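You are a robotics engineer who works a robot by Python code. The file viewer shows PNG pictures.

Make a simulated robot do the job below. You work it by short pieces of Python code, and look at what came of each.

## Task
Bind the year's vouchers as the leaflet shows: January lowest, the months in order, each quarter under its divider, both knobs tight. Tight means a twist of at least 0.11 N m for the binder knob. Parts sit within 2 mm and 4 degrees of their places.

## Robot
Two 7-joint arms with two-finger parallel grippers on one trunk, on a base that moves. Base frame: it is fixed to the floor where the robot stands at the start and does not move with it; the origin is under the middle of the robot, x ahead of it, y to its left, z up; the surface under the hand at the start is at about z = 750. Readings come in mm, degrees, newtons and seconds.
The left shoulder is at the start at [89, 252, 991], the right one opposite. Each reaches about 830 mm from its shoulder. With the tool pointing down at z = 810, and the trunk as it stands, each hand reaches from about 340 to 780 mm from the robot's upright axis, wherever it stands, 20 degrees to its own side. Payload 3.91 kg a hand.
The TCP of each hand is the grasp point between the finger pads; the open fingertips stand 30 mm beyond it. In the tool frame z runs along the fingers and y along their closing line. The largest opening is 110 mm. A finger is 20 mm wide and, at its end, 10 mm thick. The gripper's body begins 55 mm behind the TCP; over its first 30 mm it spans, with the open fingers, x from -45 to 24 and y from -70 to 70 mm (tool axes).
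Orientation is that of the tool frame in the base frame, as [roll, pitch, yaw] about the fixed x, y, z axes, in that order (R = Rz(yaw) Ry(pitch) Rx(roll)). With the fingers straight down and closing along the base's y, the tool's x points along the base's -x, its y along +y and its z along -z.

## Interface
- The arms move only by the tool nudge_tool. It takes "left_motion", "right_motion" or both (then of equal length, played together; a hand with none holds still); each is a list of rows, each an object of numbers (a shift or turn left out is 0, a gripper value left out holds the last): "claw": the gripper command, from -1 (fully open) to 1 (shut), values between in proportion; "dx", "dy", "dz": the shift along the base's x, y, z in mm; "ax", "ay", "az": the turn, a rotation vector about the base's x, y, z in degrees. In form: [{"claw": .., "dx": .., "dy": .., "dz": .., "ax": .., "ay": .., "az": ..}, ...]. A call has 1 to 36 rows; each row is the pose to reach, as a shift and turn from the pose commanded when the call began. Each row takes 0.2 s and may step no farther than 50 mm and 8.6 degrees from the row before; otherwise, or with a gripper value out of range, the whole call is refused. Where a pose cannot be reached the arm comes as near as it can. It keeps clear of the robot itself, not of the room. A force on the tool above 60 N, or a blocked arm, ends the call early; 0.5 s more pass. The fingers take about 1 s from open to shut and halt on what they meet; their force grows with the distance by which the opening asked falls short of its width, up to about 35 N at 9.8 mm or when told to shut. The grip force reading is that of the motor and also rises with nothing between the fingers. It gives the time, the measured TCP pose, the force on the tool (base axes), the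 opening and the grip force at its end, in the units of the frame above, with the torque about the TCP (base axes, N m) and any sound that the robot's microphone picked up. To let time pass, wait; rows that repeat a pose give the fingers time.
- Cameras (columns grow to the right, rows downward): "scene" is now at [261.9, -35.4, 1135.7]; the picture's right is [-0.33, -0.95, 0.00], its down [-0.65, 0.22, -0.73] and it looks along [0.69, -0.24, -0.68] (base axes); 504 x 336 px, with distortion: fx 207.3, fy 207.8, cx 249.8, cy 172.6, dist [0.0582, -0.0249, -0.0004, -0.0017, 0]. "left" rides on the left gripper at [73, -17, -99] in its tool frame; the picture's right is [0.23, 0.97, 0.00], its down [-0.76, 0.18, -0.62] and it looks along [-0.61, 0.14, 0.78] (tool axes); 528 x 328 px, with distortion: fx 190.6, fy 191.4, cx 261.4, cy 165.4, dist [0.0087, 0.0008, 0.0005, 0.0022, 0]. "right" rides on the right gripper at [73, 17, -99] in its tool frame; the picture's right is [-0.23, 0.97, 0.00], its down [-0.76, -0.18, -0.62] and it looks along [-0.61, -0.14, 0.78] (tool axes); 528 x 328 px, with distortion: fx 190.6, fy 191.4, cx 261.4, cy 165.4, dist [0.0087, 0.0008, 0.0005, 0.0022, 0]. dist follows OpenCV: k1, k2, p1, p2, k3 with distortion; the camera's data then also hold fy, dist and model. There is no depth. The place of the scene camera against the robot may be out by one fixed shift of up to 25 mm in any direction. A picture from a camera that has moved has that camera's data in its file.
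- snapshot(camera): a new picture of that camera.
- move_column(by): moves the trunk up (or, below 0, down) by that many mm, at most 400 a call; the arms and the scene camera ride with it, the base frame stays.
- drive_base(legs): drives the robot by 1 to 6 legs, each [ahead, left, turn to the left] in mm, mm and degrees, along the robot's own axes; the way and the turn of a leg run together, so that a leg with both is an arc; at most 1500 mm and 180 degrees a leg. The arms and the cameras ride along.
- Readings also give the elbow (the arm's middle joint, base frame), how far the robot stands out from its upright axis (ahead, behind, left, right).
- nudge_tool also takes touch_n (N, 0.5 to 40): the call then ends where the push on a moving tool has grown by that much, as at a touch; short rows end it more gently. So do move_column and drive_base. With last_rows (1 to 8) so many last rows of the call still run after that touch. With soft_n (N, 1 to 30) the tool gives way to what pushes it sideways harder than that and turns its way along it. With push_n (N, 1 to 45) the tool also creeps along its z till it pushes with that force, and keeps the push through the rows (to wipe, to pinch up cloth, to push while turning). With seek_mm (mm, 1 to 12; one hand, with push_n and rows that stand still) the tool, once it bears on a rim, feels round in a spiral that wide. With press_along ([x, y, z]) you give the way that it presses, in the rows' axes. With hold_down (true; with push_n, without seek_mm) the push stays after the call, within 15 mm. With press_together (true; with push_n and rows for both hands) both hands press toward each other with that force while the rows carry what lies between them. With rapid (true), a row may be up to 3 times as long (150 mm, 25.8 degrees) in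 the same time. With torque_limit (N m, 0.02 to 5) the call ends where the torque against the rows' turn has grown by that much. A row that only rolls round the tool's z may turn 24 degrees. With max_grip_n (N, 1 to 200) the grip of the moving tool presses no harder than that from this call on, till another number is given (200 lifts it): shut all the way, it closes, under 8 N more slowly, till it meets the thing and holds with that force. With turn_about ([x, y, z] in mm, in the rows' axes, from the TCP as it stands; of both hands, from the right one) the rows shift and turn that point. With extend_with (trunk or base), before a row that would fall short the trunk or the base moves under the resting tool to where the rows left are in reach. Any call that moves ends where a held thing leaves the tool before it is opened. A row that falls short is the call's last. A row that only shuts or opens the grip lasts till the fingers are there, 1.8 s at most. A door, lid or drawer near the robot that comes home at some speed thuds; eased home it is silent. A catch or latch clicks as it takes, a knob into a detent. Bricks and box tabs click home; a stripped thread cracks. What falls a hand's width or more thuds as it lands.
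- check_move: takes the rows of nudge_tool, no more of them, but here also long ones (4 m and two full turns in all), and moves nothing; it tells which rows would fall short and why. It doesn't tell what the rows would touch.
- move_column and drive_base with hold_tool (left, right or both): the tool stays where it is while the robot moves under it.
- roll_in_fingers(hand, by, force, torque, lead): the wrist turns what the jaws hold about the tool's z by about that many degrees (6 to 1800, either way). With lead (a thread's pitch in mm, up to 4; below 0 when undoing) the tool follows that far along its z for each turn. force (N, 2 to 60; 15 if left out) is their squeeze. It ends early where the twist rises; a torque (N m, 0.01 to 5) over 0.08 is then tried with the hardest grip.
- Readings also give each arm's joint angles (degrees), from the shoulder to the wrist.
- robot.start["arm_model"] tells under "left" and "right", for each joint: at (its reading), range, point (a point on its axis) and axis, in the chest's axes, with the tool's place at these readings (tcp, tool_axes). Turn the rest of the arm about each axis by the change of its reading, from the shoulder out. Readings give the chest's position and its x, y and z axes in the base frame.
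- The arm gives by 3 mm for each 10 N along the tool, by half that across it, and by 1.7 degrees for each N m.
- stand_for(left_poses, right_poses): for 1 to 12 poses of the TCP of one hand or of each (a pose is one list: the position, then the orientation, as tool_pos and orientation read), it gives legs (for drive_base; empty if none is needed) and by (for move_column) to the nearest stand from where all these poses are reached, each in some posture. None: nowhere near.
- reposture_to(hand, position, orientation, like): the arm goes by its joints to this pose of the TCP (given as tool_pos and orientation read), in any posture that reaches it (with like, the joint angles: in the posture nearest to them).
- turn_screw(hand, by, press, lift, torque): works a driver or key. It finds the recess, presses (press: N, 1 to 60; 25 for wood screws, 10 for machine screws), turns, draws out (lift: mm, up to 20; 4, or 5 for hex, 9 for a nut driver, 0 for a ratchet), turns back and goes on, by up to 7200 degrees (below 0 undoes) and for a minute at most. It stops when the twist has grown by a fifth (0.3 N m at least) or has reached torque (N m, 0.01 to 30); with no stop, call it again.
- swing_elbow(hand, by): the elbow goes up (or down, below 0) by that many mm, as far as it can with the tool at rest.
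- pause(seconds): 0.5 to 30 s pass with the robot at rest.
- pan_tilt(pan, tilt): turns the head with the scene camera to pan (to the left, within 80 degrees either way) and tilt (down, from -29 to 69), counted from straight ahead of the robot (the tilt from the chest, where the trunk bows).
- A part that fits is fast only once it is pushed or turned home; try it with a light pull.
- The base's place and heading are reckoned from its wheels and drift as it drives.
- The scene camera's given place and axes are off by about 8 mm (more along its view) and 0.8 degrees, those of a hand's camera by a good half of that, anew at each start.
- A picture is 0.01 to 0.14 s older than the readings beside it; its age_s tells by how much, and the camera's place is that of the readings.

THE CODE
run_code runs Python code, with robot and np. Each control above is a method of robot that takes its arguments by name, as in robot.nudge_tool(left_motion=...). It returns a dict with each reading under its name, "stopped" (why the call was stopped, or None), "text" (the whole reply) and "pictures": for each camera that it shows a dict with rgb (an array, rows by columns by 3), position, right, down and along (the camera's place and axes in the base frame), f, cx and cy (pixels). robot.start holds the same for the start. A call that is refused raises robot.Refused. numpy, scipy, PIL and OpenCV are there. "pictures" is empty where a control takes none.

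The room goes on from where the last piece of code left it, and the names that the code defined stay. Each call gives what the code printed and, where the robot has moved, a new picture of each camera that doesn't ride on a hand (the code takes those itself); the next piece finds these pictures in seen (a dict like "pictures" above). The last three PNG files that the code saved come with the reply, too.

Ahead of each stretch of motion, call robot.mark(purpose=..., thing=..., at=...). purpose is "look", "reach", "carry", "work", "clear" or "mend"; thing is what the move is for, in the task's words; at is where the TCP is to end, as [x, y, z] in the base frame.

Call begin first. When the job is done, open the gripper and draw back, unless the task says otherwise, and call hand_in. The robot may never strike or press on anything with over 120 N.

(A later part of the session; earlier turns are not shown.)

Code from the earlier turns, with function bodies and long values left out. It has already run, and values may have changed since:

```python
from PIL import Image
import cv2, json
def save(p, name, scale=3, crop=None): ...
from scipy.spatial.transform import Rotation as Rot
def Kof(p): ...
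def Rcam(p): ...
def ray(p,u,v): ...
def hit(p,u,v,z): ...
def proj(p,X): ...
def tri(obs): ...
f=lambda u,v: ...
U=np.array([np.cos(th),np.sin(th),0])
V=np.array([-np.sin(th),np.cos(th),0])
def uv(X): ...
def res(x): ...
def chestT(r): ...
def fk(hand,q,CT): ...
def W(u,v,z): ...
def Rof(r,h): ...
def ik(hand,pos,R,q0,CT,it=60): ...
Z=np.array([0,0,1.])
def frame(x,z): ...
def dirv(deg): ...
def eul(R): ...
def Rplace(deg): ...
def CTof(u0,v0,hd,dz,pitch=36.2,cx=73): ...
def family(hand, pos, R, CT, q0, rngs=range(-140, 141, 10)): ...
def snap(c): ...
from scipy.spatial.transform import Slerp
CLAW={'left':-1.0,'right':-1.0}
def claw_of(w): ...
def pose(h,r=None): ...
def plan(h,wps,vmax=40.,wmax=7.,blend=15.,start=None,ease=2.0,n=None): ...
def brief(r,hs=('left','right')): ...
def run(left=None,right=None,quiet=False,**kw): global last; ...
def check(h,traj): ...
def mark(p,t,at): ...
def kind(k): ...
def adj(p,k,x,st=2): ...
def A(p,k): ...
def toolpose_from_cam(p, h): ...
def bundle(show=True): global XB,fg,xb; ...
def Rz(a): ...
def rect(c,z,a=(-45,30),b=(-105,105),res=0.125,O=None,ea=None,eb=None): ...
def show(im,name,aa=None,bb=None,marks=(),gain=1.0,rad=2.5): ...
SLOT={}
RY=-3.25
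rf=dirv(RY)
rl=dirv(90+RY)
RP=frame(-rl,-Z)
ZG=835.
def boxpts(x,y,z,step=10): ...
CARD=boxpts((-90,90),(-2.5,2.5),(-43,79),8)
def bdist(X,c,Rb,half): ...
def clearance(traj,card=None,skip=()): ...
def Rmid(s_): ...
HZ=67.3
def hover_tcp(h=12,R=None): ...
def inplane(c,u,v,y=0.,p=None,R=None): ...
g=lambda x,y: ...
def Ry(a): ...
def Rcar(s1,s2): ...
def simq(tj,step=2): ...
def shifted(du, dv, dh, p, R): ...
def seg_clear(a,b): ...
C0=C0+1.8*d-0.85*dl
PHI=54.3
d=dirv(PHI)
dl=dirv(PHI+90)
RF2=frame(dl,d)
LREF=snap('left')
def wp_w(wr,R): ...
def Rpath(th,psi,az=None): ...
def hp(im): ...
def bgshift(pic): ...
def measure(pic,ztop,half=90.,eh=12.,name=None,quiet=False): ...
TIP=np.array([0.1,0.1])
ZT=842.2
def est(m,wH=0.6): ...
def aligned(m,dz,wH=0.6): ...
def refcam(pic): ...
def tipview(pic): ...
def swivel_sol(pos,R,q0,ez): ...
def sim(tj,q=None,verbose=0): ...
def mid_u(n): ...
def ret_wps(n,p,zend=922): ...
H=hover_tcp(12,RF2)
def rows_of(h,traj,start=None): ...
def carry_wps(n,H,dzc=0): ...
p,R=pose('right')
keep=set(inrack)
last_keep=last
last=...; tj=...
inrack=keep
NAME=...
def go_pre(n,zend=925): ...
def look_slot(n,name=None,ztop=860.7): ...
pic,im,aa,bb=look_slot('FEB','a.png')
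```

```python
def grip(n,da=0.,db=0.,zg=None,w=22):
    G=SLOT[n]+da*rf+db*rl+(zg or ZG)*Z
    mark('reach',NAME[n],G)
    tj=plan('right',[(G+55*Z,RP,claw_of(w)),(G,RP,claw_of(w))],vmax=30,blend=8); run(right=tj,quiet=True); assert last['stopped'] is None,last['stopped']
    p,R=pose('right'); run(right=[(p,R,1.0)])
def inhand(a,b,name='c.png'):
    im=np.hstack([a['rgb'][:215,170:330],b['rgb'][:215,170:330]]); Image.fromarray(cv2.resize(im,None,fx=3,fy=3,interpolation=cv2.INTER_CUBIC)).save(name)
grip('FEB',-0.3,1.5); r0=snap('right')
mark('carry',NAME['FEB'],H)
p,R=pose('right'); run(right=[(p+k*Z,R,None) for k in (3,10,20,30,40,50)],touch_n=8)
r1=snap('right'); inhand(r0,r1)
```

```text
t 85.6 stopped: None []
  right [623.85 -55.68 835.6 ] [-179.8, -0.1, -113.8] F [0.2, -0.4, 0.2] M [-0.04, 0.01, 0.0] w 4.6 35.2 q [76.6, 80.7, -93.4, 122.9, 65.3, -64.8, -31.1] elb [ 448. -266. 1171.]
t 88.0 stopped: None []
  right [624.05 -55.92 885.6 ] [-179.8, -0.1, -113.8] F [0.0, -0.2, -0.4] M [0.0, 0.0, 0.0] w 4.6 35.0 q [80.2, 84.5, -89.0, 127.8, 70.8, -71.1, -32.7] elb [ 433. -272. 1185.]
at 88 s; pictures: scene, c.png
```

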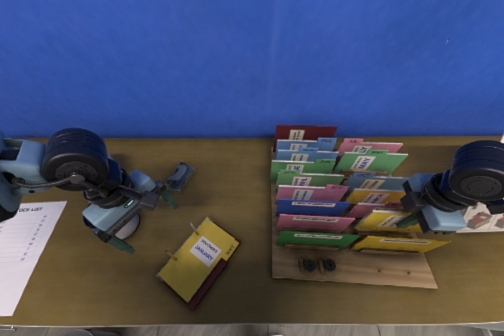

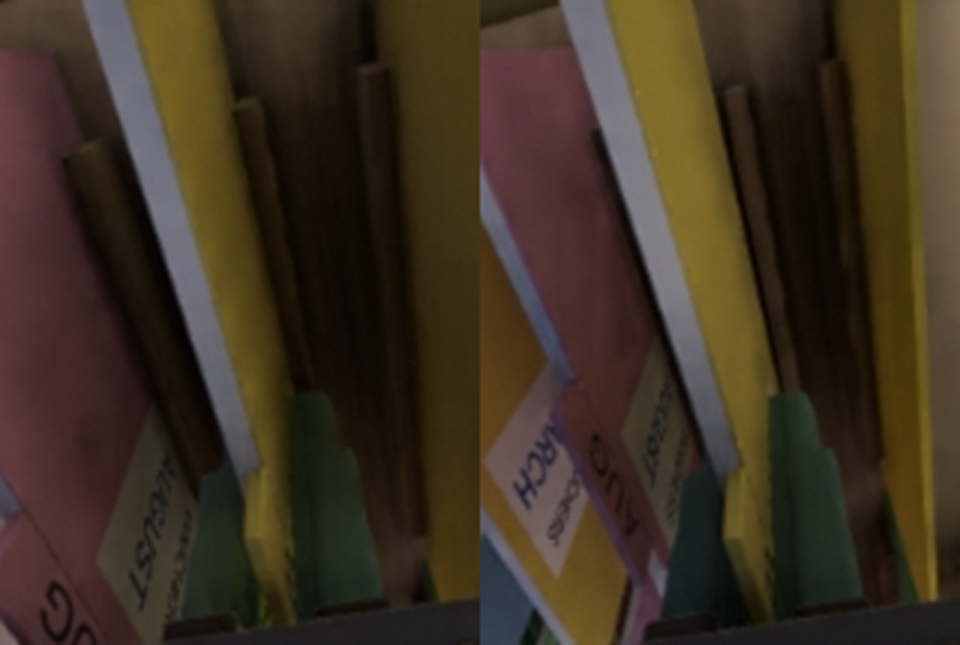

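```python
def tips(pic,name=None):
    """where the two post tips are now (a,b of their middle, yaw), from a view without a hovering card"""
    c=refcam(pic); o=[]; A_=[]; B_=[]
    for sg in (1,-1):
        im,aa,bb=rect(c,ZT,a=(TIP[0]-8,TIP[0]+8),b=(TIP[1]+sg*40-9,TIP[1]+sg*40+9),res=0.1); b0=TIP[1]+sg*40; a0=TIP[0]
        rr=np.hypot(aa[:,None]-a0,bb[None,:]-b0); col=np.median(im[(rr>4.5)&(rr<6)&(sg*(bb[None,:]-b0)>-2)],0)
        lin=(np.maximum(im,1)/255)**2.2; cl_=(col/255)**2.2
        k=(lin@cl_)/(cl_@cl_); dist=np.linalg.norm(lin-np.clip(k,0.85,1.05)[...,None]*cl_,axis=2)
        lev=np.percentile(dist[rr<2.0],30); w=np.clip((dist-0.25*lev)/(0.5*lev),0,1)*(rr<4.5)
        band=np.abs(bb-b0)<1.2; pa=w[:,band].mean(1); a1=(pa@aa)/pa.sum()
        pb=w[np.abs(aa-a1)<0.9].mean(0); outer=sg*(bb-b0)>0; b1=b0+sg*(pb[outer].sum()*0.1)
        A_.append(a1); B_.append(b1); o.append(show(im,None,aa,bb,[(a1,b1-sg*2.6,2.6)],1.2))
        if sg==1:
            g=im.min(2); w=np.maximum(g-0.75*g.max(),0); gl=np.array([(w.sum(1)@aa)/w.sum(),(w.sum(0)@bb)/w.sum()-40])
    return dict(a=np.array(A_),b=np.array(B_),gl=gl,im=np.hstack(o))
def carry(n,dzc=0,hz=None,card=None,h=12):
    global H
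    H=np.r_[C0[:2]+TIP[0]*d[:2]+TIP[1]*dl[:2],843+2.5+h]-(hz or HZ)*d
    inrack.discard(n); tj=plan('right',carry_wps(n,H,dzc),vmax=55,wmax=11.5,blend=24)
    ck=check('right',tj); cl_=clearance(tj,CARD if card is None else card)
    assert ck.startswith('every') and cl_[0][1][0]>8,(ck,cl_)
    mark('carry',NAME[n],H); run(right=tj,rapid=True); assert last['stopped'] is None
t0=tips(LREF); tp=tips(snap('left')); print({k:v for k,v in t0.items() if k!='im'},{k:v for k,v in tp.items() if k!='im'})
Image.fromarray(np.vstack([t0['im'],tp['im']])).resize((1086,966)).save('b.png')
carry('FEB'); p,R=pose('right'); m=measure(snap('left'),p[2]+0.5,name='a.png'); inhand(r0,snap('right'))
```

```text
{'a': array([0.23, 0.25]), 'b': array([ 42.22, -42.91]), 'gl': array([0.24, 0.27])} {'a': array([-0.22, -0.21]), 'b': array([ 42.26, -42.71]), 'gl': array([-0.23,  0.26])}
t 94.1 stopped: None []
  right [560.87 423.06 857.5 ] [90.0, -0.3, 123.4] F [0.0, -0.3, -1.2] M [0.0, 0.02, 0.04] w 4.6 34.4 q [70.1, 12.4, -125.8, 105.5, -59.8, -72.1, -155.5] elb [588.  32. 998.]
  meas {'E': array([-0.63,  1.9 ]), 'H': array([-0.91,  1.67]), 'yawE': np.float64(-0.39), 'yawH': np.float64(-0.37), 'z': np.float64(856.75), 'sp': np.float64(79.85), 'D': array([6.1 , 5.86]), 'sh': array([0.06, 0.01, 1.  ]), 'nok': np.int64(20)}
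at 94 s; pictures: scene, b.png, a.png, c.png
```

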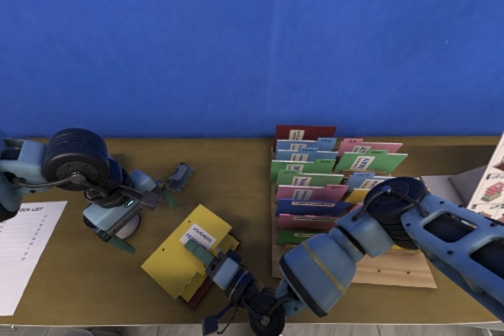

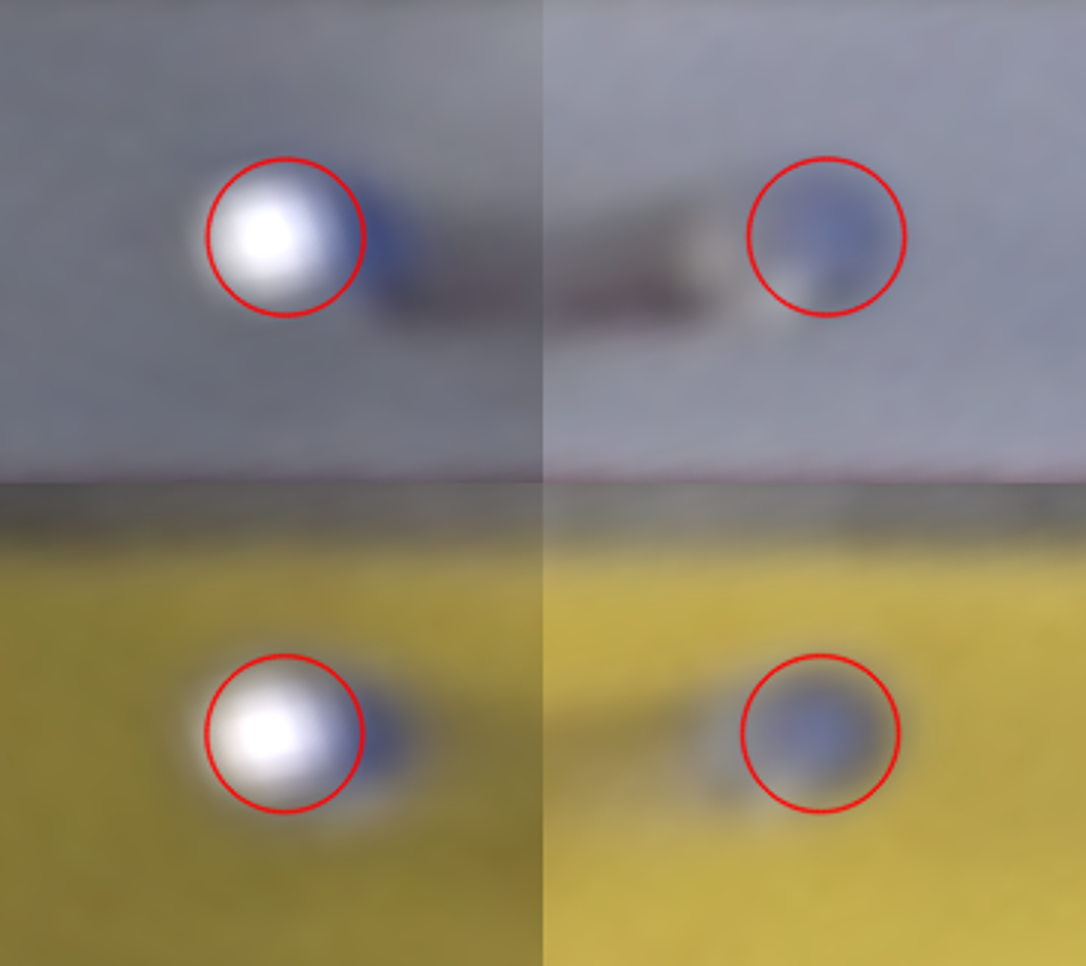

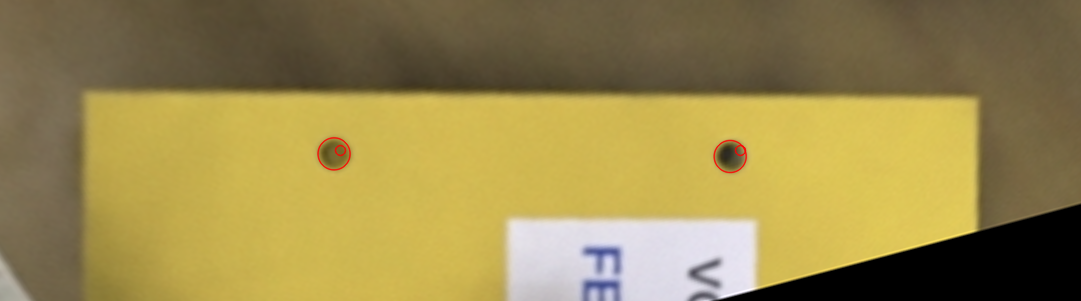

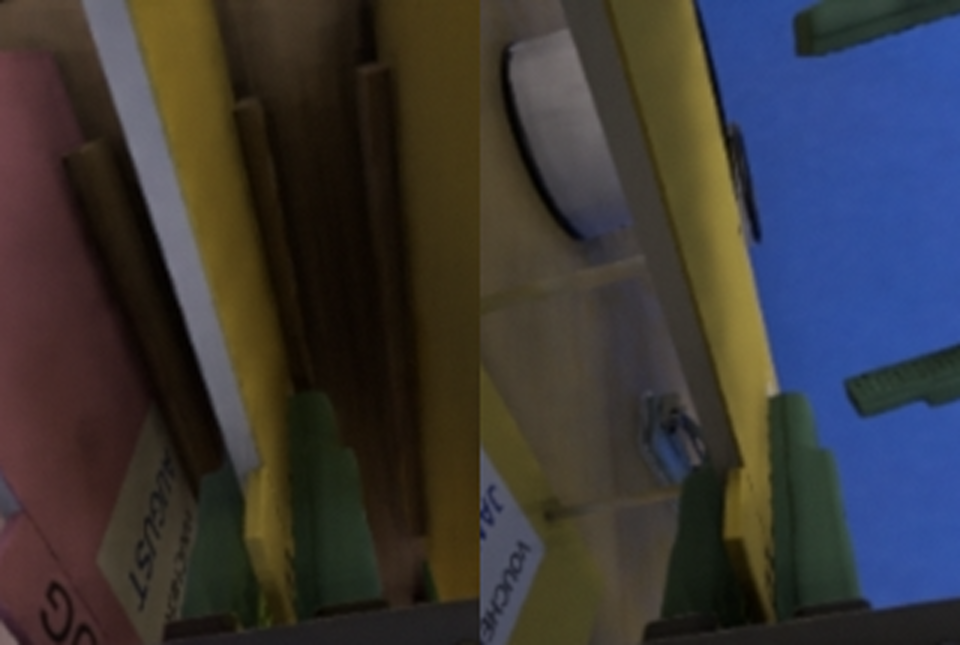

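```python
TYAW=0.; STACK=759.5
def update_tips(pic,name=None):
    global TIP,TYAW
    tp=tips(pic); new=np.array([tp['a'].mean(),tp['b'].mean()+0.15]); yw=-np.degrees((tp['a'][0]-tp['a'][1])/80)
    print('  tips',new,'yaw',round(yw,2),'span',round(tp['b'][0]-tp['b'][1],1),'glint',tp['gl'])
    if name: Image.fromarray(cv2.resize(tp['im'],None,fx=2,fy=2)).save(name)
    assert np.abs(new-TIP).max()<2 and abs(new[0]-tp['gl'][0])<0.7 and abs(new[1]+0.3-tp['gl'][1])<0.7,'tips unclear'
    TIP=new; TYAW=yw
def est(m,wH=0.6):
    ab=wH*m['H']+(1-wH)*(m['E']-[0.3,0]); return ab,0.7*m['yawE']+0.3*m['yawH']-TYAW
def thread(n,m,t=5.,zrel=825.5,half=90.,eh=12.,wH=0.6):
    assert m['nok']>=14 and np.abs(m['H']-m['E']+[0.3,0]).max()<0.8 or wH==0,m
    p,R=pose('right'); pn,Rn=aligned(m,ZT+2+t-m['z'],wH); assert np.linalg.norm((pn-p)[:2])<12 and -20<(pn-p)[2]<0
    mark('carry',NAME[n],np.r_[pn[:2],zrel])
    run(right=[(p+(pn-p)*[0.8,0.8,0.4],Rn,None),(p+(pn-p)*[1,1,0.85],Rn,None),(pn,Rn,None)],quiet=True)
    for k in range(3):
        p,R=pose('right'); m=measure(snap('left'),p[2]+0.5+(t-5)/2,half,eh,name='a.png'); ab,yw=est(m,wH); err=np.linalg.norm(ab-TIP)+abs(np.radians(yw))*40
        pn,Rn=aligned(m,0,wH)
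        if err<0.9 or k==2: break
        run(right=[(pn,Rn,None)],quiet=True)
    assert err<1.2
    D=p[2]-zrel; ks=[k for k in (1.2,3,5.5,8.5,12.5,17.5) if k<D-1]+[D]
    Rn=Slerp([0,1],Rot.from_matrix([R,Rn]))(0.6).as_matrix(); pn=p+(pn-p)*0.8
    run(right=[(pn-k*Z,Rn,None) for k in ks],touch_n=5)
    p,R=pose('right'); m=measure(snap('left'),p[2]+0.5+(t-5)/2,half,eh,name='a.png')
    return last['stopped'] is None and abs(m['z']-(p[2]-0.3+(t-5)/2))<2.5
def release(n,t=5.,back=80):
    global STACK
    p,R=pose('right'); w=float(np.clip(2*(p[2]-2.5-STACK-20),t+8,96)); ws=np.linspace(t,w,max(2,int(np.ceil((w-t)/23))+1))[1:]
    mark('clear',NAME[n],p-back*d)
    tj=[(p,R,claw_of(x)) for x in ws]+plan('right',[(p-back*d,R,claw_of(w))],vmax=22,start=(p,R,claw_of(w)))
    run(right=tj); assert last['stopped'] is None; STACK+=t
TIP=np.array([-0.22,-0.05])
ok=thread('FEB',m); print(ok)
if ok:
    release('FEB'); save(snap('right'),'b.png',2.5)
```

```text
meas {'E': array([0.77, 0.24]), 'H': array([ 0.45, -0.02]), 'yawE': np.float64(-0.42), 'yawH': np.float64(-0.5), 'z': np.float64(850.17), 'sp': np.float64(79.85), 'D': array([6.09, 5.79]), 'sh': array([-0.02, -0.02,  1.  ]), 'nok': np.int64(20)}
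  meas {'E': array([-0.16, -0.12]), 'H': array([-0.48, -0.15]), 'yawE': np.float64(0.34), 'yawH': np.float64(0.33), 'z': np.float64(850.21), 'sp': np.float64(79.76), 'D': array([6.47, 5.8 ]), 'sh': array([-0.02, -0.05,  1.  ]), 'nok': np.int64(20)}
t 97.2 stopped: None []
  right [562.47 421.64 825.9 ] [89.8, -0.2, 123.9] F [0.1, 0.8, -1.7] M [-0.03, 0.0, -0.04] w 4.6 34.8 q [68.3, 11.1, -127.6, 99.1, -62.8, -71.6, -150.6] elb [583.  40. 990.]
  meas {'E': array([ 0.11, -0.57]), 'H': array([ 0.04, -0.91]), 'yawE': np.float64(0.04), 'yawH': np.float64(-0.05), 'z': np.float64(826.13), 'sp': np.float64(81.72), 'D': array([7.69, 8.  ]), 'sh': array([ 0.04, -0.1 ,  1.  ]), 'nok': np.int64(20)}
True
t 101.0 stopped: None []
  right [515.7  355.86 826.4 ] [89.9, -0.2, 123.9] F [0.2, -0.1, 0.2] M [0.01, 0.0, -0.01] w 87.8 0.0 q [63.8, 20.4, -130.5, 108.7, -71.4, -75.1, -154.8] elb [562. -20. 978.]
at 101 s; pictures: scene, a.png, b.png
```

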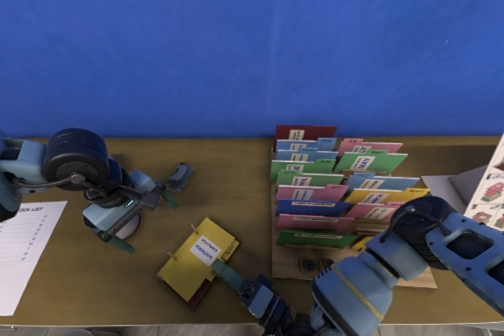

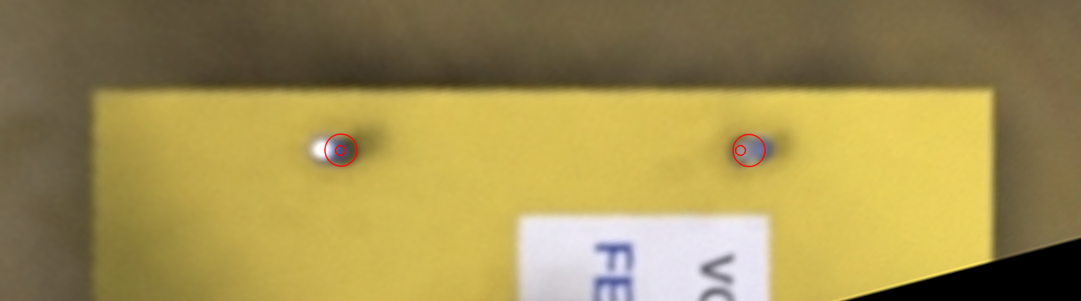

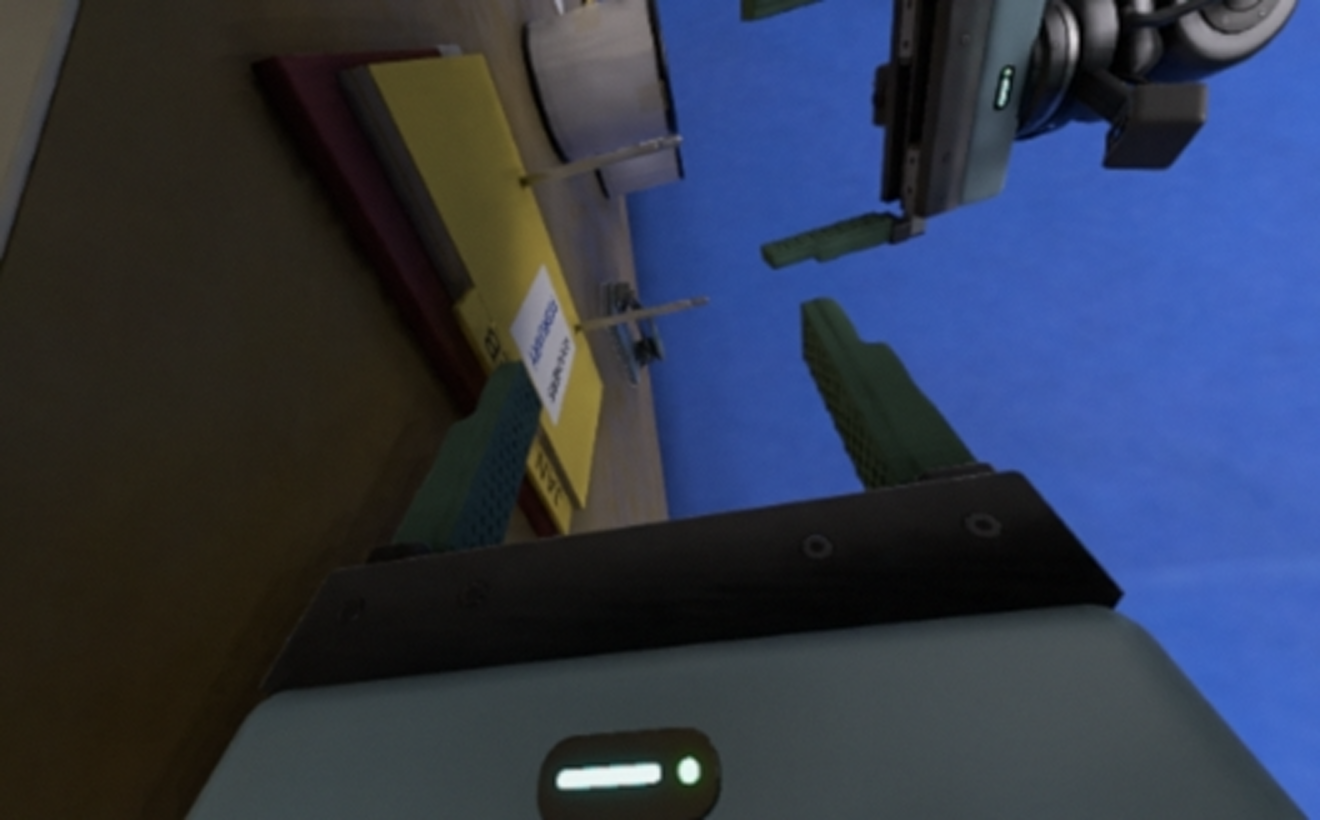

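```python
def carry(n,dzc=0,hz=None,card=None,h=12):
    global H
    H=np.r_[C0[:2]+TIP[0]*d[:2]+TIP[1]*dl[:2],843+2.5+h]-(hz or HZ)*d
    inrack.discard(n); p,R=pose('right'); wps=carry_wps(n,H,dzc); wps[0]=(np.r_[p[:2],wps[0][0][2]],R,None)
    tj=plan('right',[(p+32*Z,R,None,0.3)]+wps,vmax=55,wmax=11.5,blend=22)
    ck=check('right',tj); cl_=clearance(tj,CARD if card is None else card)
    assert ck.startswith('every') and cl_[0][1][0]>8,(ck,cl_)
    mark('carry',NAME[n],H); run(right=tj,rapid=True); assert last['stopped'] is None
def edge_offset(im,aa,bb):
    band=(bb<-35)&(bb>-80); g=im[:,band].mean(1).sum(1); sel=np.abs(aa)<7; g=np.where(sel,g,0); w=np.maximum(g-0.7*g.max(),0)
    return float((w@aa)/w.sum())
def cycle(n,t=5.,db=0.,wH=0.6,zrel=825.5):
    go_pre(n); pic,im,aa,bb=look_slot(n,'c.png'); da=edge_offset(im,aa,bb) if t==5 else 0.; print('  da',round(da,1))
    update_tips(snap('left'))
    grip(n,float(np.clip(da,-2,2)),db); assert abs(last['right_grip_width']-t)<1.5
    carry(n); p,R=pose('right'); m=measure(snap('left'),p[2]+0.5+(t-5)/2,name='a.png')
    ok=thread(n,m,t,zrel,wH=wH); assert ok,'not threaded'
    release(n,t); save(snap('right'),'b.png',2)
cycle('MAR',db=0.5)
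```

```text
t 106.5 stopped: None []
  right [710.28 -59.47 924.9 ] [180.0, -0.1, -113.9] F [0.8, -0.1, 0.4] M [0.04, -0.03, 0.02] w 24.1 0.1 q [89.2, 76.3, -86.8, 113.2, 80.2, -78.5, -41.3] elb [ 480. -253. 1180.]
  da -0.8
  tips [-0.59 -0.18] yaw -0.05 span 84.9 glint [-0.6   0.17]
t 108.9 stopped: None []
  right [708.18 -62.41 834.7 ] [180.0, -0.1, -114.0] F [1.6, -1.0, -0.4] M [-0.02, -0.02, -0.01] w 4.9 34.7 q [79.7, 71.7, -90.2, 106.1, 73.2, -67.3, -41.1] elb [ 491. -240. 1152.]
t 115.4 stopped: None []
  right [560.29 423.17 857.  ] [89.9, 0.0, 123.7] F [0.6, -0.3, -1.7] M [0.0, 0.02, 0.03] w 4.8 35.2 q [70.0, 12.5, -125.6, 105.7, -59.9, -71.9, -156.0] elb [ 588.   36. 1000.]
  meas {'E': array([ 4.84, -1.55]), 'H': array([ 4.6, -1.5]), 'yawE': np.float64(-1.37), 'yawH': np.float64(-1.54), 'z': np.float64(857.62), 'sp': np.float64(79.79), 'D': array([6.1 , 5.82]), 'sh': array([-0.01, -0.04,  1.  ]), 'nok': np.int64(20)}
  meas {'E': array([-0.61, -0.62]), 'H': array([-0.94, -0.74]), 'yawE': np.float64(-0.39), 'yawH': np.float64(-0.42), 'z': np.float64(848.85), 'sp': np.float64(79.66), 'D': array([6.63, 5.8 ]), 'sh': array([-0.  , -0.06,  1.  ]), 'nok': np.int64(20)}
t 118.2 stopped: None []
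  right [556.38 417.95 825.8 ] [90.0, -0.1, 125.2] F [-0.3, -0.7, -1.1] M [0.0, 0.03, 0.0] w 4.8 34.7 q [67.7, 12.2, -127.4, 100.0, -64.3, -70.2, -150.9] elb [581.  33. 987.]
  meas {'E': array([-0.85,  0.21]), 'H': array([-0.74, -0.27]), 'yawE': np.float64(0.13), 'yawH': np.float64(-0.12), 'z': np.float64(826.06), 'sp': np.float64(81.68), 'D': array([7.89, 7.85]), 'sh': array([ 0.02, -0.02,  1.  ]), 'nok': np.int64(20)}
t 121.6 stopped: None []
  right [511.35 352.4  825.6 ] [89.9, 0.3, 125.2] F [0.2, 0.1, 0.2] M [-0.02, -0.02, -0.01] w 78.1 0.1 q [63.4, 21.3, -130.7, 109.1, -72.9, -73.9, -155.0] elb [560. -23. 979.]
at 122 s; pictures: scene, c.png, a.png, b.png
```

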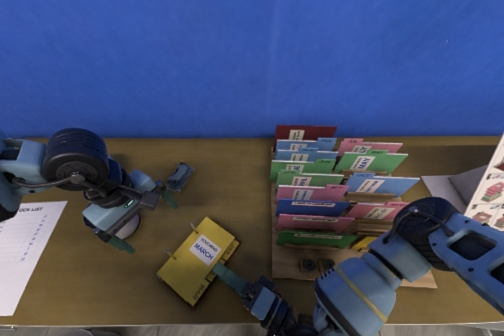

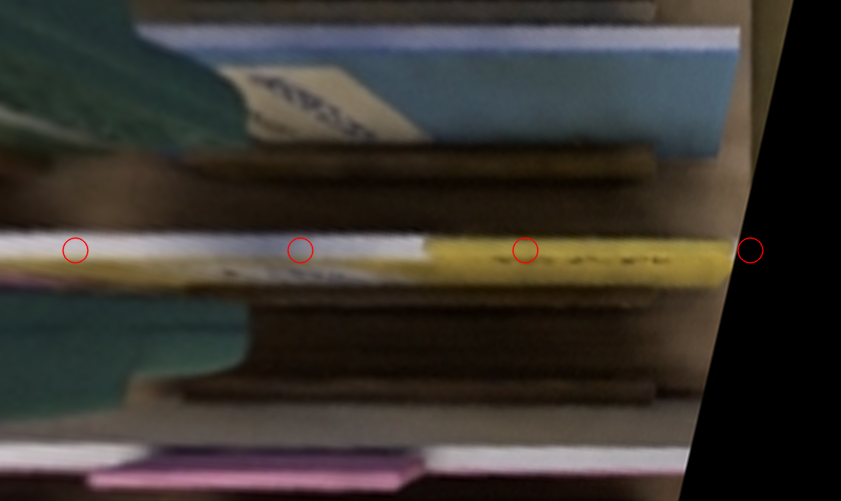

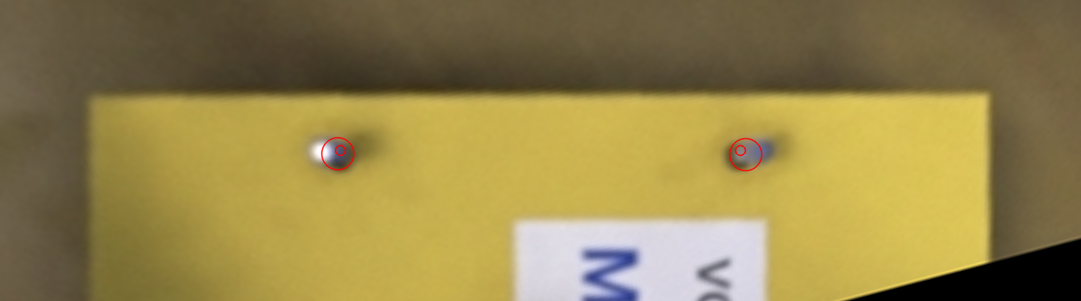

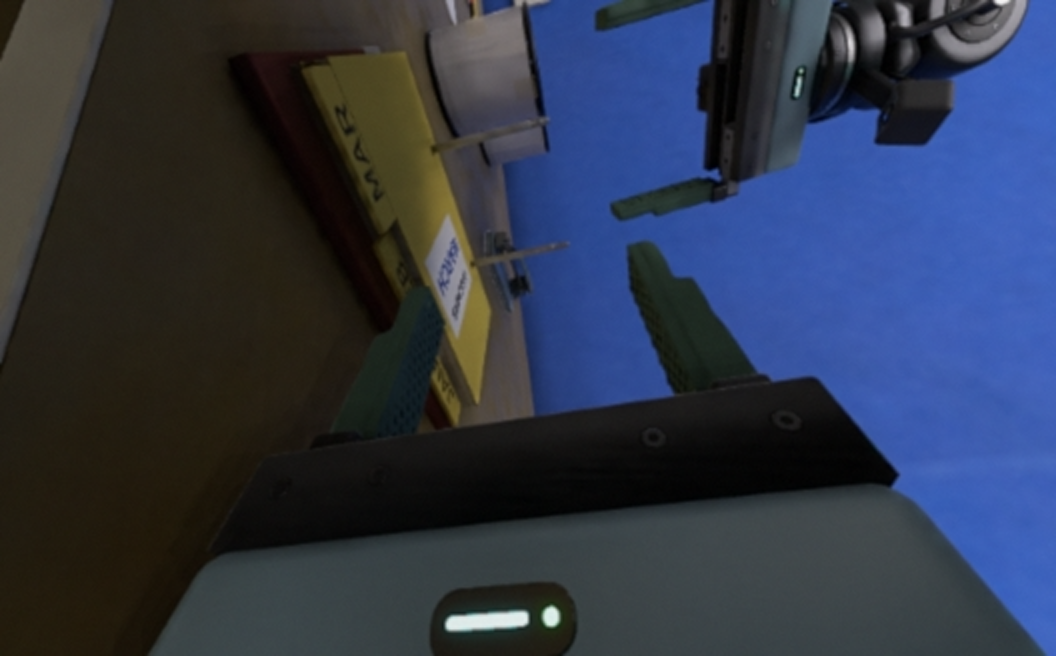

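```python
def edge_offset(im,aa,bb):
    g=im.min(2); sel=np.abs(aa)<7; out=[]
    for b_ in np.arange(-82,46,6):
        pr=g[sel][:,(bb>b_-3)&(bb<b_+3)].mean(1); w=np.clip((pr-0.45*pr.max())/(0.3*pr.max()),0,1)
        out.append((b_,(w@aa[sel])/w.sum(),w.sum()*0.2,pr.max()))
    out=np.array(out); ok=(out[:,3]>0.75*out[:,3].max())&(out[:,2]<6.5); k=np.polyfit(out[ok,0],out[ok,1],1)
    return float(k[1]),float(-np.degrees(k[0])),int(ok.sum()),float(np.median(out[ok,2]))
def stack_z(half=90.,eh=12.):
    m=measure(snap('left'),STACK,half,eh,quiet=True); print('  stack top seen',round(m['z'],1),'expected',STACK,m['E'].round(1)); return m['z']
def lift():
    p,R=pose('right'); run(right=[(p+k*Z,R,None) for k in (2,7,12,17,22,27)],touch_n=10); assert last['stopped'] is None,'caught in slot'
def carry(n,dzc=0,hz=None,card=None,h=12):
    global H
    H=np.r_[C0[:2]+TIP[0]*d[:2]+TIP[1]*dl[:2],843+2.5+h]-(hz or HZ)*d
    inrack.discard(n); p,R=pose('right'); wps=carry_wps(n,H,dzc); wps[0]=(np.r_[p[:2],wps[0][0][2]],R,None)
    tj=plan('right',wps,vmax=55,wmax=11.5,blend=22)
    ck=check('right',tj); cl_=clearance(tj,CARD if card is None else card)
    assert ck.startswith('every') and cl_[0][1][0]>8,(ck,cl_)
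    run(right=tj,rapid=True); assert last['stopped'] is None
def approach(n,zend=925,ztop=860.7):
    go_pre(n,zend); pic,im,aa,bb=look_slot(n,'c.png',ztop); print('  edge',np.round(edge_offset(im,aa,bb),1)); update_tips(snap('left')); return pic
def place(n,da,db,t=5.,wH=0.6,zrel=825.5):
    grip(n,da,db); assert abs(last['right_grip_width']-t)<1.5
    mark('carry',NAME[n],H); lift(); carry(n)
    p,R=pose('right'); m=measure(snap('left'),p[2]+0.5+(t-5)/2,name='a.png')
    ok=thread(n,m,t,zrel,wH=wH); assert ok,'not threaded'
    release(n,t); save(snap('right'),'b.png',1.6); assert abs(stack_z()-STACK)<3,'not lying flat?'
stack_z()
pic=approach('Q1'); save(pic,'b.png',2)
```

```text
stack top seen 770.7 expected 769.5 [-1.1 -0.1]
t 127.0 stopped: None []
  right [581.61 -52.51 926.1 ] [-179.9, 0.1, -114.1] F [-0.1, 0.0, -0.7] M [0.0, -0.01, 0.04] w 24.3 0.0 q [80.0, 92.2, -84.8, 138.5, 73.4, -74.3, -30.3] elb [ 394. -281. 1208.]
  edge [-2.3  0.  17.   5.2]
  tips [-0.82 -0.14] yaw -0.03 span 85.0 glint [-0.86  0.28]
at 127 s; pictures: scene, c.png, b.png
```

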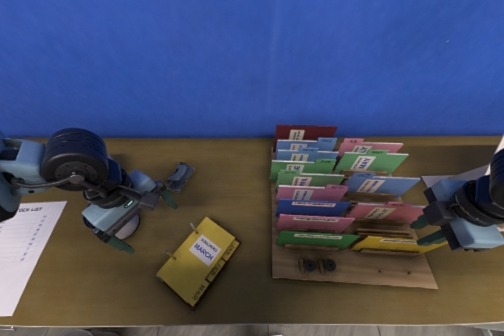

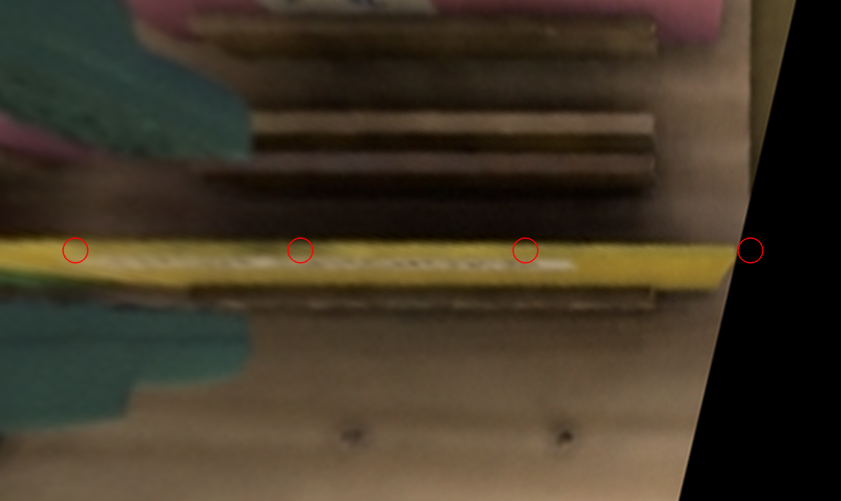

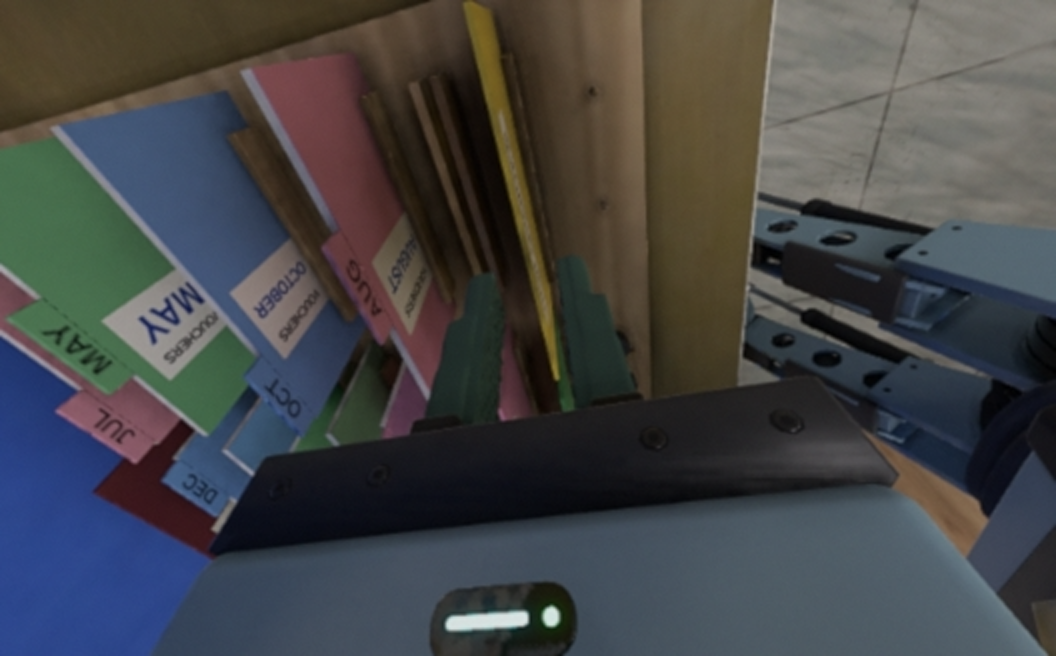

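```python
p,R=pose('right'); CMD={'right':[(p+SLOT['Q1']+925*Z)/2,Slerp([0,1],Rot.from_matrix([R,RP]))(0.5).as_matrix()],'left':list(pose('left'))}
def run(left=None,right=None,quiet=False,absolute=False,**kw):
    global last
    a={}
    if left and right:
        n=max(len(left),len(right)); left=left+[left[-1]]*(n-len(left)); right=right+[right[-1]]*(n-len(right))
    for h,tj in (('left',left),('right',right)):
        if tj: a[h+'_motion']=rows_of(h,tj,CMD[h] if absolute else None)
    last=robot.nudge_tool(**a,**kw)
    for h,tj in (('left',left),('right',right)):
        if not tj: continue
        if tj[-1][2] is not None: CLAW[h]=tj[-1][2]
        pm,Rm=pose(h); r_=a[h+'_motion'][-1]
        if last['stopped'] or any(k in kw for k in ('soft_n','push_n','turn_about')): CMD[h]=[pm,Rm]; continue
        pc=CMD[h][0]+[r_['dx'],r_['dy'],r_['dz']]; Rc=Rot.from_rotvec([r_['ax'],r_['ay'],r_['az']],degrees=True).as_matrix()@CMD[h][1]
        k=0.2; CMD[h]=[pc+k*(pm-pc),Slerp([0,1],Rot.from_matrix([Rc,Rm]))(k).as_matrix()]
    if not quiet: brief(last,[h for h,tj in (('left',left),('right',right)) if tj])
    return last
def go_pre(n,zend=925):
    p,R=pose('right'); tj=plan('right',ret_wps(n,p,zend),vmax=55,wmax=11.5,blend=28)
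    ck=check('right',tj); cl_=clearance(tj)
    assert ck.startswith('every') and cl_[0][1][0]>9,(ck,cl_)
    mark('reach',NAME[n],SLOT[n]+ZG*Z); run(right=tj,rapid=True,absolute=True); assert last['stopped'] is None
def grip(n,da=0.,db=0.,zg=None,w=22):
    G=SLOT[n]+da*rf+db*rl+(zg or ZG)*Z
    mark('reach',NAME[n],G)
    tj=plan('right',[(G+50*Z,RP,claw_of(w)),(G,RP,claw_of(w))],vmax=30,blend=8); run(right=tj,quiet=True,absolute=True); assert last['stopped'] is None,last['stopped']
    p,R=pose('right'); run(right=[(p,R,1.0)]); print('  grip error',uv(pose('right')[0]-G).round(1))
def carry(n,dzc=0,hz=None,card=None,h=12):
    global H
    H=np.r_[C0[:2]+TIP[0]*d[:2]+TIP[1]*dl[:2],843+2.5+h]-(hz or HZ)*d
    inrack.discard(n); p,R=pose('right'); wps=carry_wps(n,H,dzc); wps[0]=(np.r_[p[:2],wps[0][0][2]],R,None)
    tj=plan('right',wps,vmax=55,wmax=11.5,blend=22)
    ck=check('right',tj); cl_=clearance(tj,CARD if card is None else card)
    assert ck.startswith('every') and cl_[0][1][0]>8,(ck,cl_)
    run(right=tj,rapid=True,absolute=True); assert last['stopped'] is None
place('Q1',0.3,1.0,t=3.,wH=0)
pic=approach('APR'); save(pic,'b.png',2)
```

```text
t 129.1 stopped: None []
  right [585.39 -52.04 834.5 ] [-179.9, 0.1, -114.2] F [-0.2, 0.3, -0.8] M [-0.01, 0.07, 0.02] w 1.7 35.0 q [70.2, 84.5, -91.0, 129.6, 60.6, -63.7, -26.7] elb [ 428. -273. 1173.]
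  grip error [ 1.   0.9 -0.5]
t 130.7 stopped: None []
  right [584.86 -52.35 860.8 ] [179.9, 0.1, -114.2] F [-0.3, 1.1, -0.7] M [-0.03, 0.01, 0.03] w 1.6 34.9 q [72.0, 87.1, -88.6, 132.6, 64.0, -66.6, -27.9] elb [ 416. -275. 1186.]
t 136.8 stopped: None []
  right [557.53 422.55 858.3 ] [90.0, -0.1, 123.8] F [0.7, 0.0, -0.6] M [0.0, 0.01, 0.04] w 1.6 34.9 q [68.0, 14.0, -123.1, 106.1, -61.4, -69.6, -157.6] elb [583.  23. 989.]
  meas {'E': array([-3.05,  4.21]), 'H': array([-3.26,  4.14]), 'yawE': np.float64(0.08), 'yawH': np.float64(0.16), 'z': np.float64(856.23), 'sp': np.float64(79.98), 'D': array([6.05, 5.83]), 'sh': array([ 0.05, -0.15,  1.  ]), 'nok': np.int64(20)}
  meas {'E': array([-1.22, -0.23]), 'H': array([-1.47, -0.33]), 'yawE': np.float64(0.08), 'yawH': np.float64(0.12), 'z': np.float64(847.39), 'sp': np.float64(79.84), 'D': array([6.56, 5.85]), 'sh': array([-0.07,  0.11,  1.  ]), 'nok': np.int64(20)}
t 139.7 stopped: None []
  right [562.14 421.94 824.5 ] [89.9, -0.1, 123.2] F [-0.1, 0.4, -1.1] M [-0.01, 0.03, 0.0] w 1.6 35.0 q [65.6, 12.4, -124.5, 98.6, -64.4, -69.3, -152.2] elb [574.  30. 978.]
  meas {'E': array([-0.29, -0.61]), 'H': array([-0.36, -0.92]), 'yawE': np.float64(-0.39), 'yawH': np.float64(-0.3), 'z': np.float64(823.05), 'sp': np.float64(81.97), 'D': array([7.7 , 7.98]), 'sh': array([-0.03, -0.03,  1.  ]), 'nok': np.int64(20)}
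t 142.7 stopped: None []
  right [515.9  357.32 823.  ] [90.0, -0.1, 123.2] F [0.0, 0.4, -0.3] M [-0.02, 0.02, 0.0] w 64.9 0.1 q [63.4, 19.9, -130.5, 107.9, -71.2, -75.7, -154.7] elb [559. -15. 974.]
  stack top seen 772.9 expected 772.5 [-1.1 -0.2]
t 148.2 stopped: None []
  right [765.33 146.48 924.1 ] [179.9, 0.1, -113.8] F [0.5, -0.1, -0.2] M [0.03, 0.0, -0.02] w 24.0 0.1 q [90.6, 42.7, -84.1, 100.8, 76.9, -86.9, -21.3] elb [ 615. -121. 1139.]
  edge [-1.5  0.4 16.   4.9]
  tips [-0.58 -0.07] yaw -0.03 span 84.7 glint [-0.59  0.16]
at 148 s; pictures: scene, a.png, c.png, b.png
```

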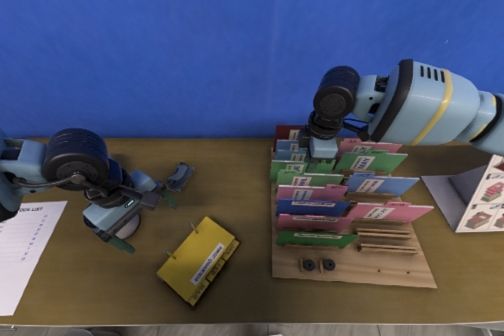

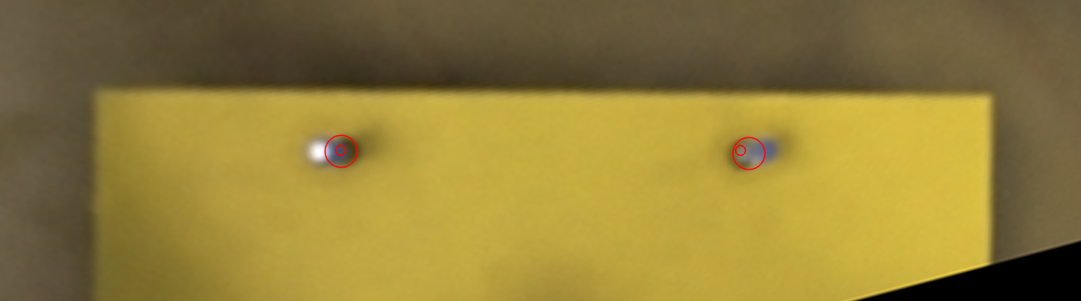

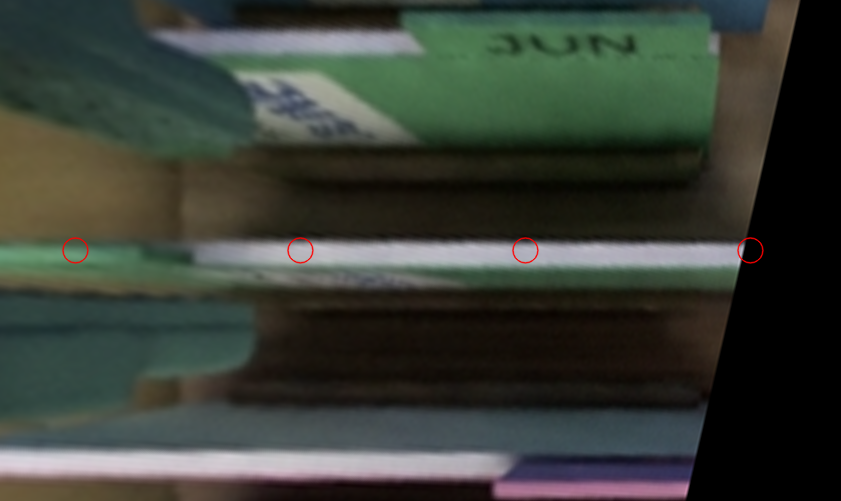

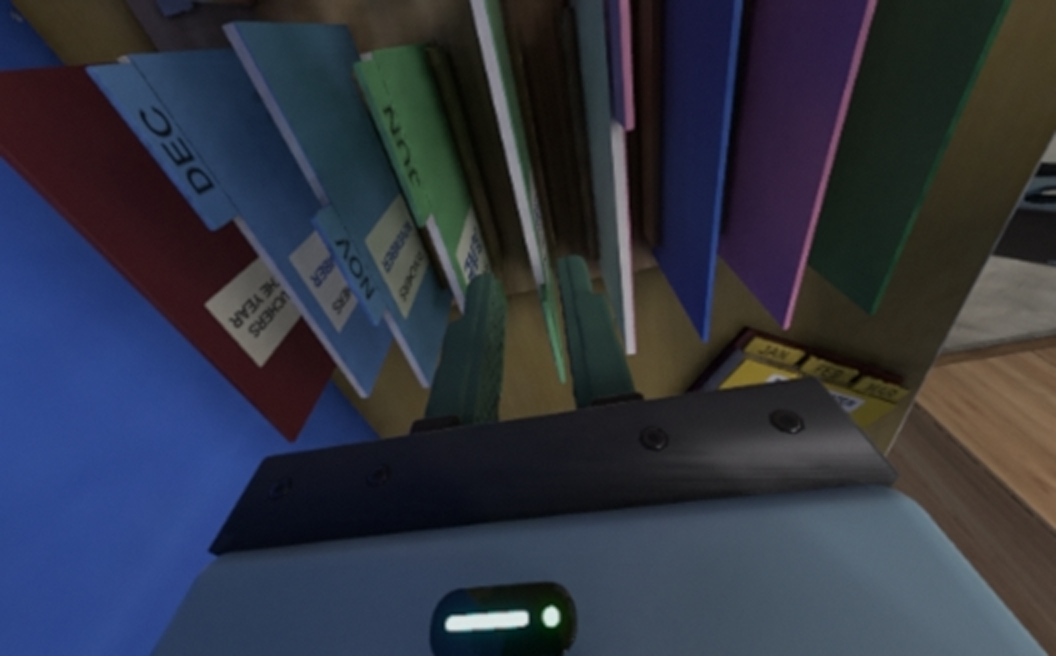

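```python
STACK=771.5
SLOT['APR']=SLOT['APR']-12*rl; SLOT['JUN']=SLOT['JUN']+5*rl
place('APR',-0.7,0.5)
pic=approach('MAY'); save(pic,'b.png',2.5)
```

```text
t 150.2 stopped: None []
  right [763.26 135.54 835.2 ] [179.7, 0.0, -114.1] F [-2.0, 1.2, 0.2] M [0.04, 0.08, 0.0] w 4.5 34.4 q [83.4, 41.6, -88.4, 94.9, 70.6, -77.3, -23.7] elb [ 602. -114. 1104.]
  grip error [-0.4  0.5  0.2]
t 152.1 stopped: None []
  right [764.01 134.97 862.8 ] [-180.0, 0.0, -114.2] F [-0.5, -0.4, -0.6] M [0.0, 0.01, 0.0] w 4.4 35.3 q [85.4, 42.7, -87.0, 97.5, 72.0, -80.1, -22.9] elb [ 605. -121. 1111.]
t 158.3 stopped: None []
  right [558.97 422.13 858.6 ] [90.2, 0.1, 123.7] F [0.0, 0.8, -0.9] M [-0.01, 0.03, 0.0] w 4.4 35.1 q [69.4, 13.4, -124.6, 106.2, -60.1, -70.9, -156.9] elb [588.  25. 995.]
  meas {'E': array([-3.  ,  1.72]), 'H': array([-3.24,  1.83]), 'yawE': np.float64(-0.13), 'yawH': np.float64(-0.11), 'z': np.float64(857.09), 'sp': np.float64(79.75), 'D': array([6.1 , 5.86]), 'sh': array([0.05, 0.01, 1.  ]), 'nok': np.int64(20)}
  meas {'E': array([-0.09,  0.36]), 'H': array([-0.33,  0.39]), 'yawE': np.float64(-0.16), 'yawH': np.float64(-0.2), 'z': np.float64(849.96), 'sp': np.float64(79.68), 'D': array([6.52, 5.78]), 'sh': array([-0.01, -0.03,  1.  ]), 'nok': np.int64(20)}
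t 161.0 stopped: None []
  right [562.73 422.38 826.1 ] [90.2, 0.1, 123.7] F [0.8, 0.5, -1.1] M [-0.02, -0.01, -0.02] w 4.4 35.1 q [66.7, 12.2, -125.3, 99.5, -63.3, -69.8, -152.4] elb [578.  33. 984.]
  meas {'E': array([-0.37, -0.05]), 'H': array([-0.34, -0.43]), 'yawE': np.float64(-0.14), 'yawH': np.float64(-0.28), 'z': np.float64(826.3), 'sp': np.float64(80.39), 'D': array([8.  , 8.29]), 'sh': array([-0.03, -0.06,  1.  ]), 'nok': np.int64(20)}
t 164.2 stopped: None []
  right [515.41 356.93 825.9 ] [90.4, 0.0, 123.5] F [-0.3, -0.3, -0.5] M [0.03, 0.01, 0.01] w 64.4 0.2 q [64.3, 19.7, -131.3, 108.7, -70.3, -76.0, -155.0] elb [561. -13. 978.]
  stack top seen 778.3 expected 776.5 [-0.9 -0.3]
t 169.8 stopped: None []
  right [834.11 -68.91 924.3 ] [-180.0, 0.0, -113.9] F [-0.1, 0.2, -0.3] M [0.01, 0.01, 0.02] w 23.8 0.0 q [96.1, 59.4, -90.3, 81.9, 85.6, -79.2, -56.1] elb [ 559. -198. 1175.]
  edge [-2.9  0.6 12.   5.3]
  tips [-0.72 -0.22] yaw 0.0 span 85.0 glint [-0.76  0.22]
at 170 s; pictures: scene, a.png, c.png, b.png
```

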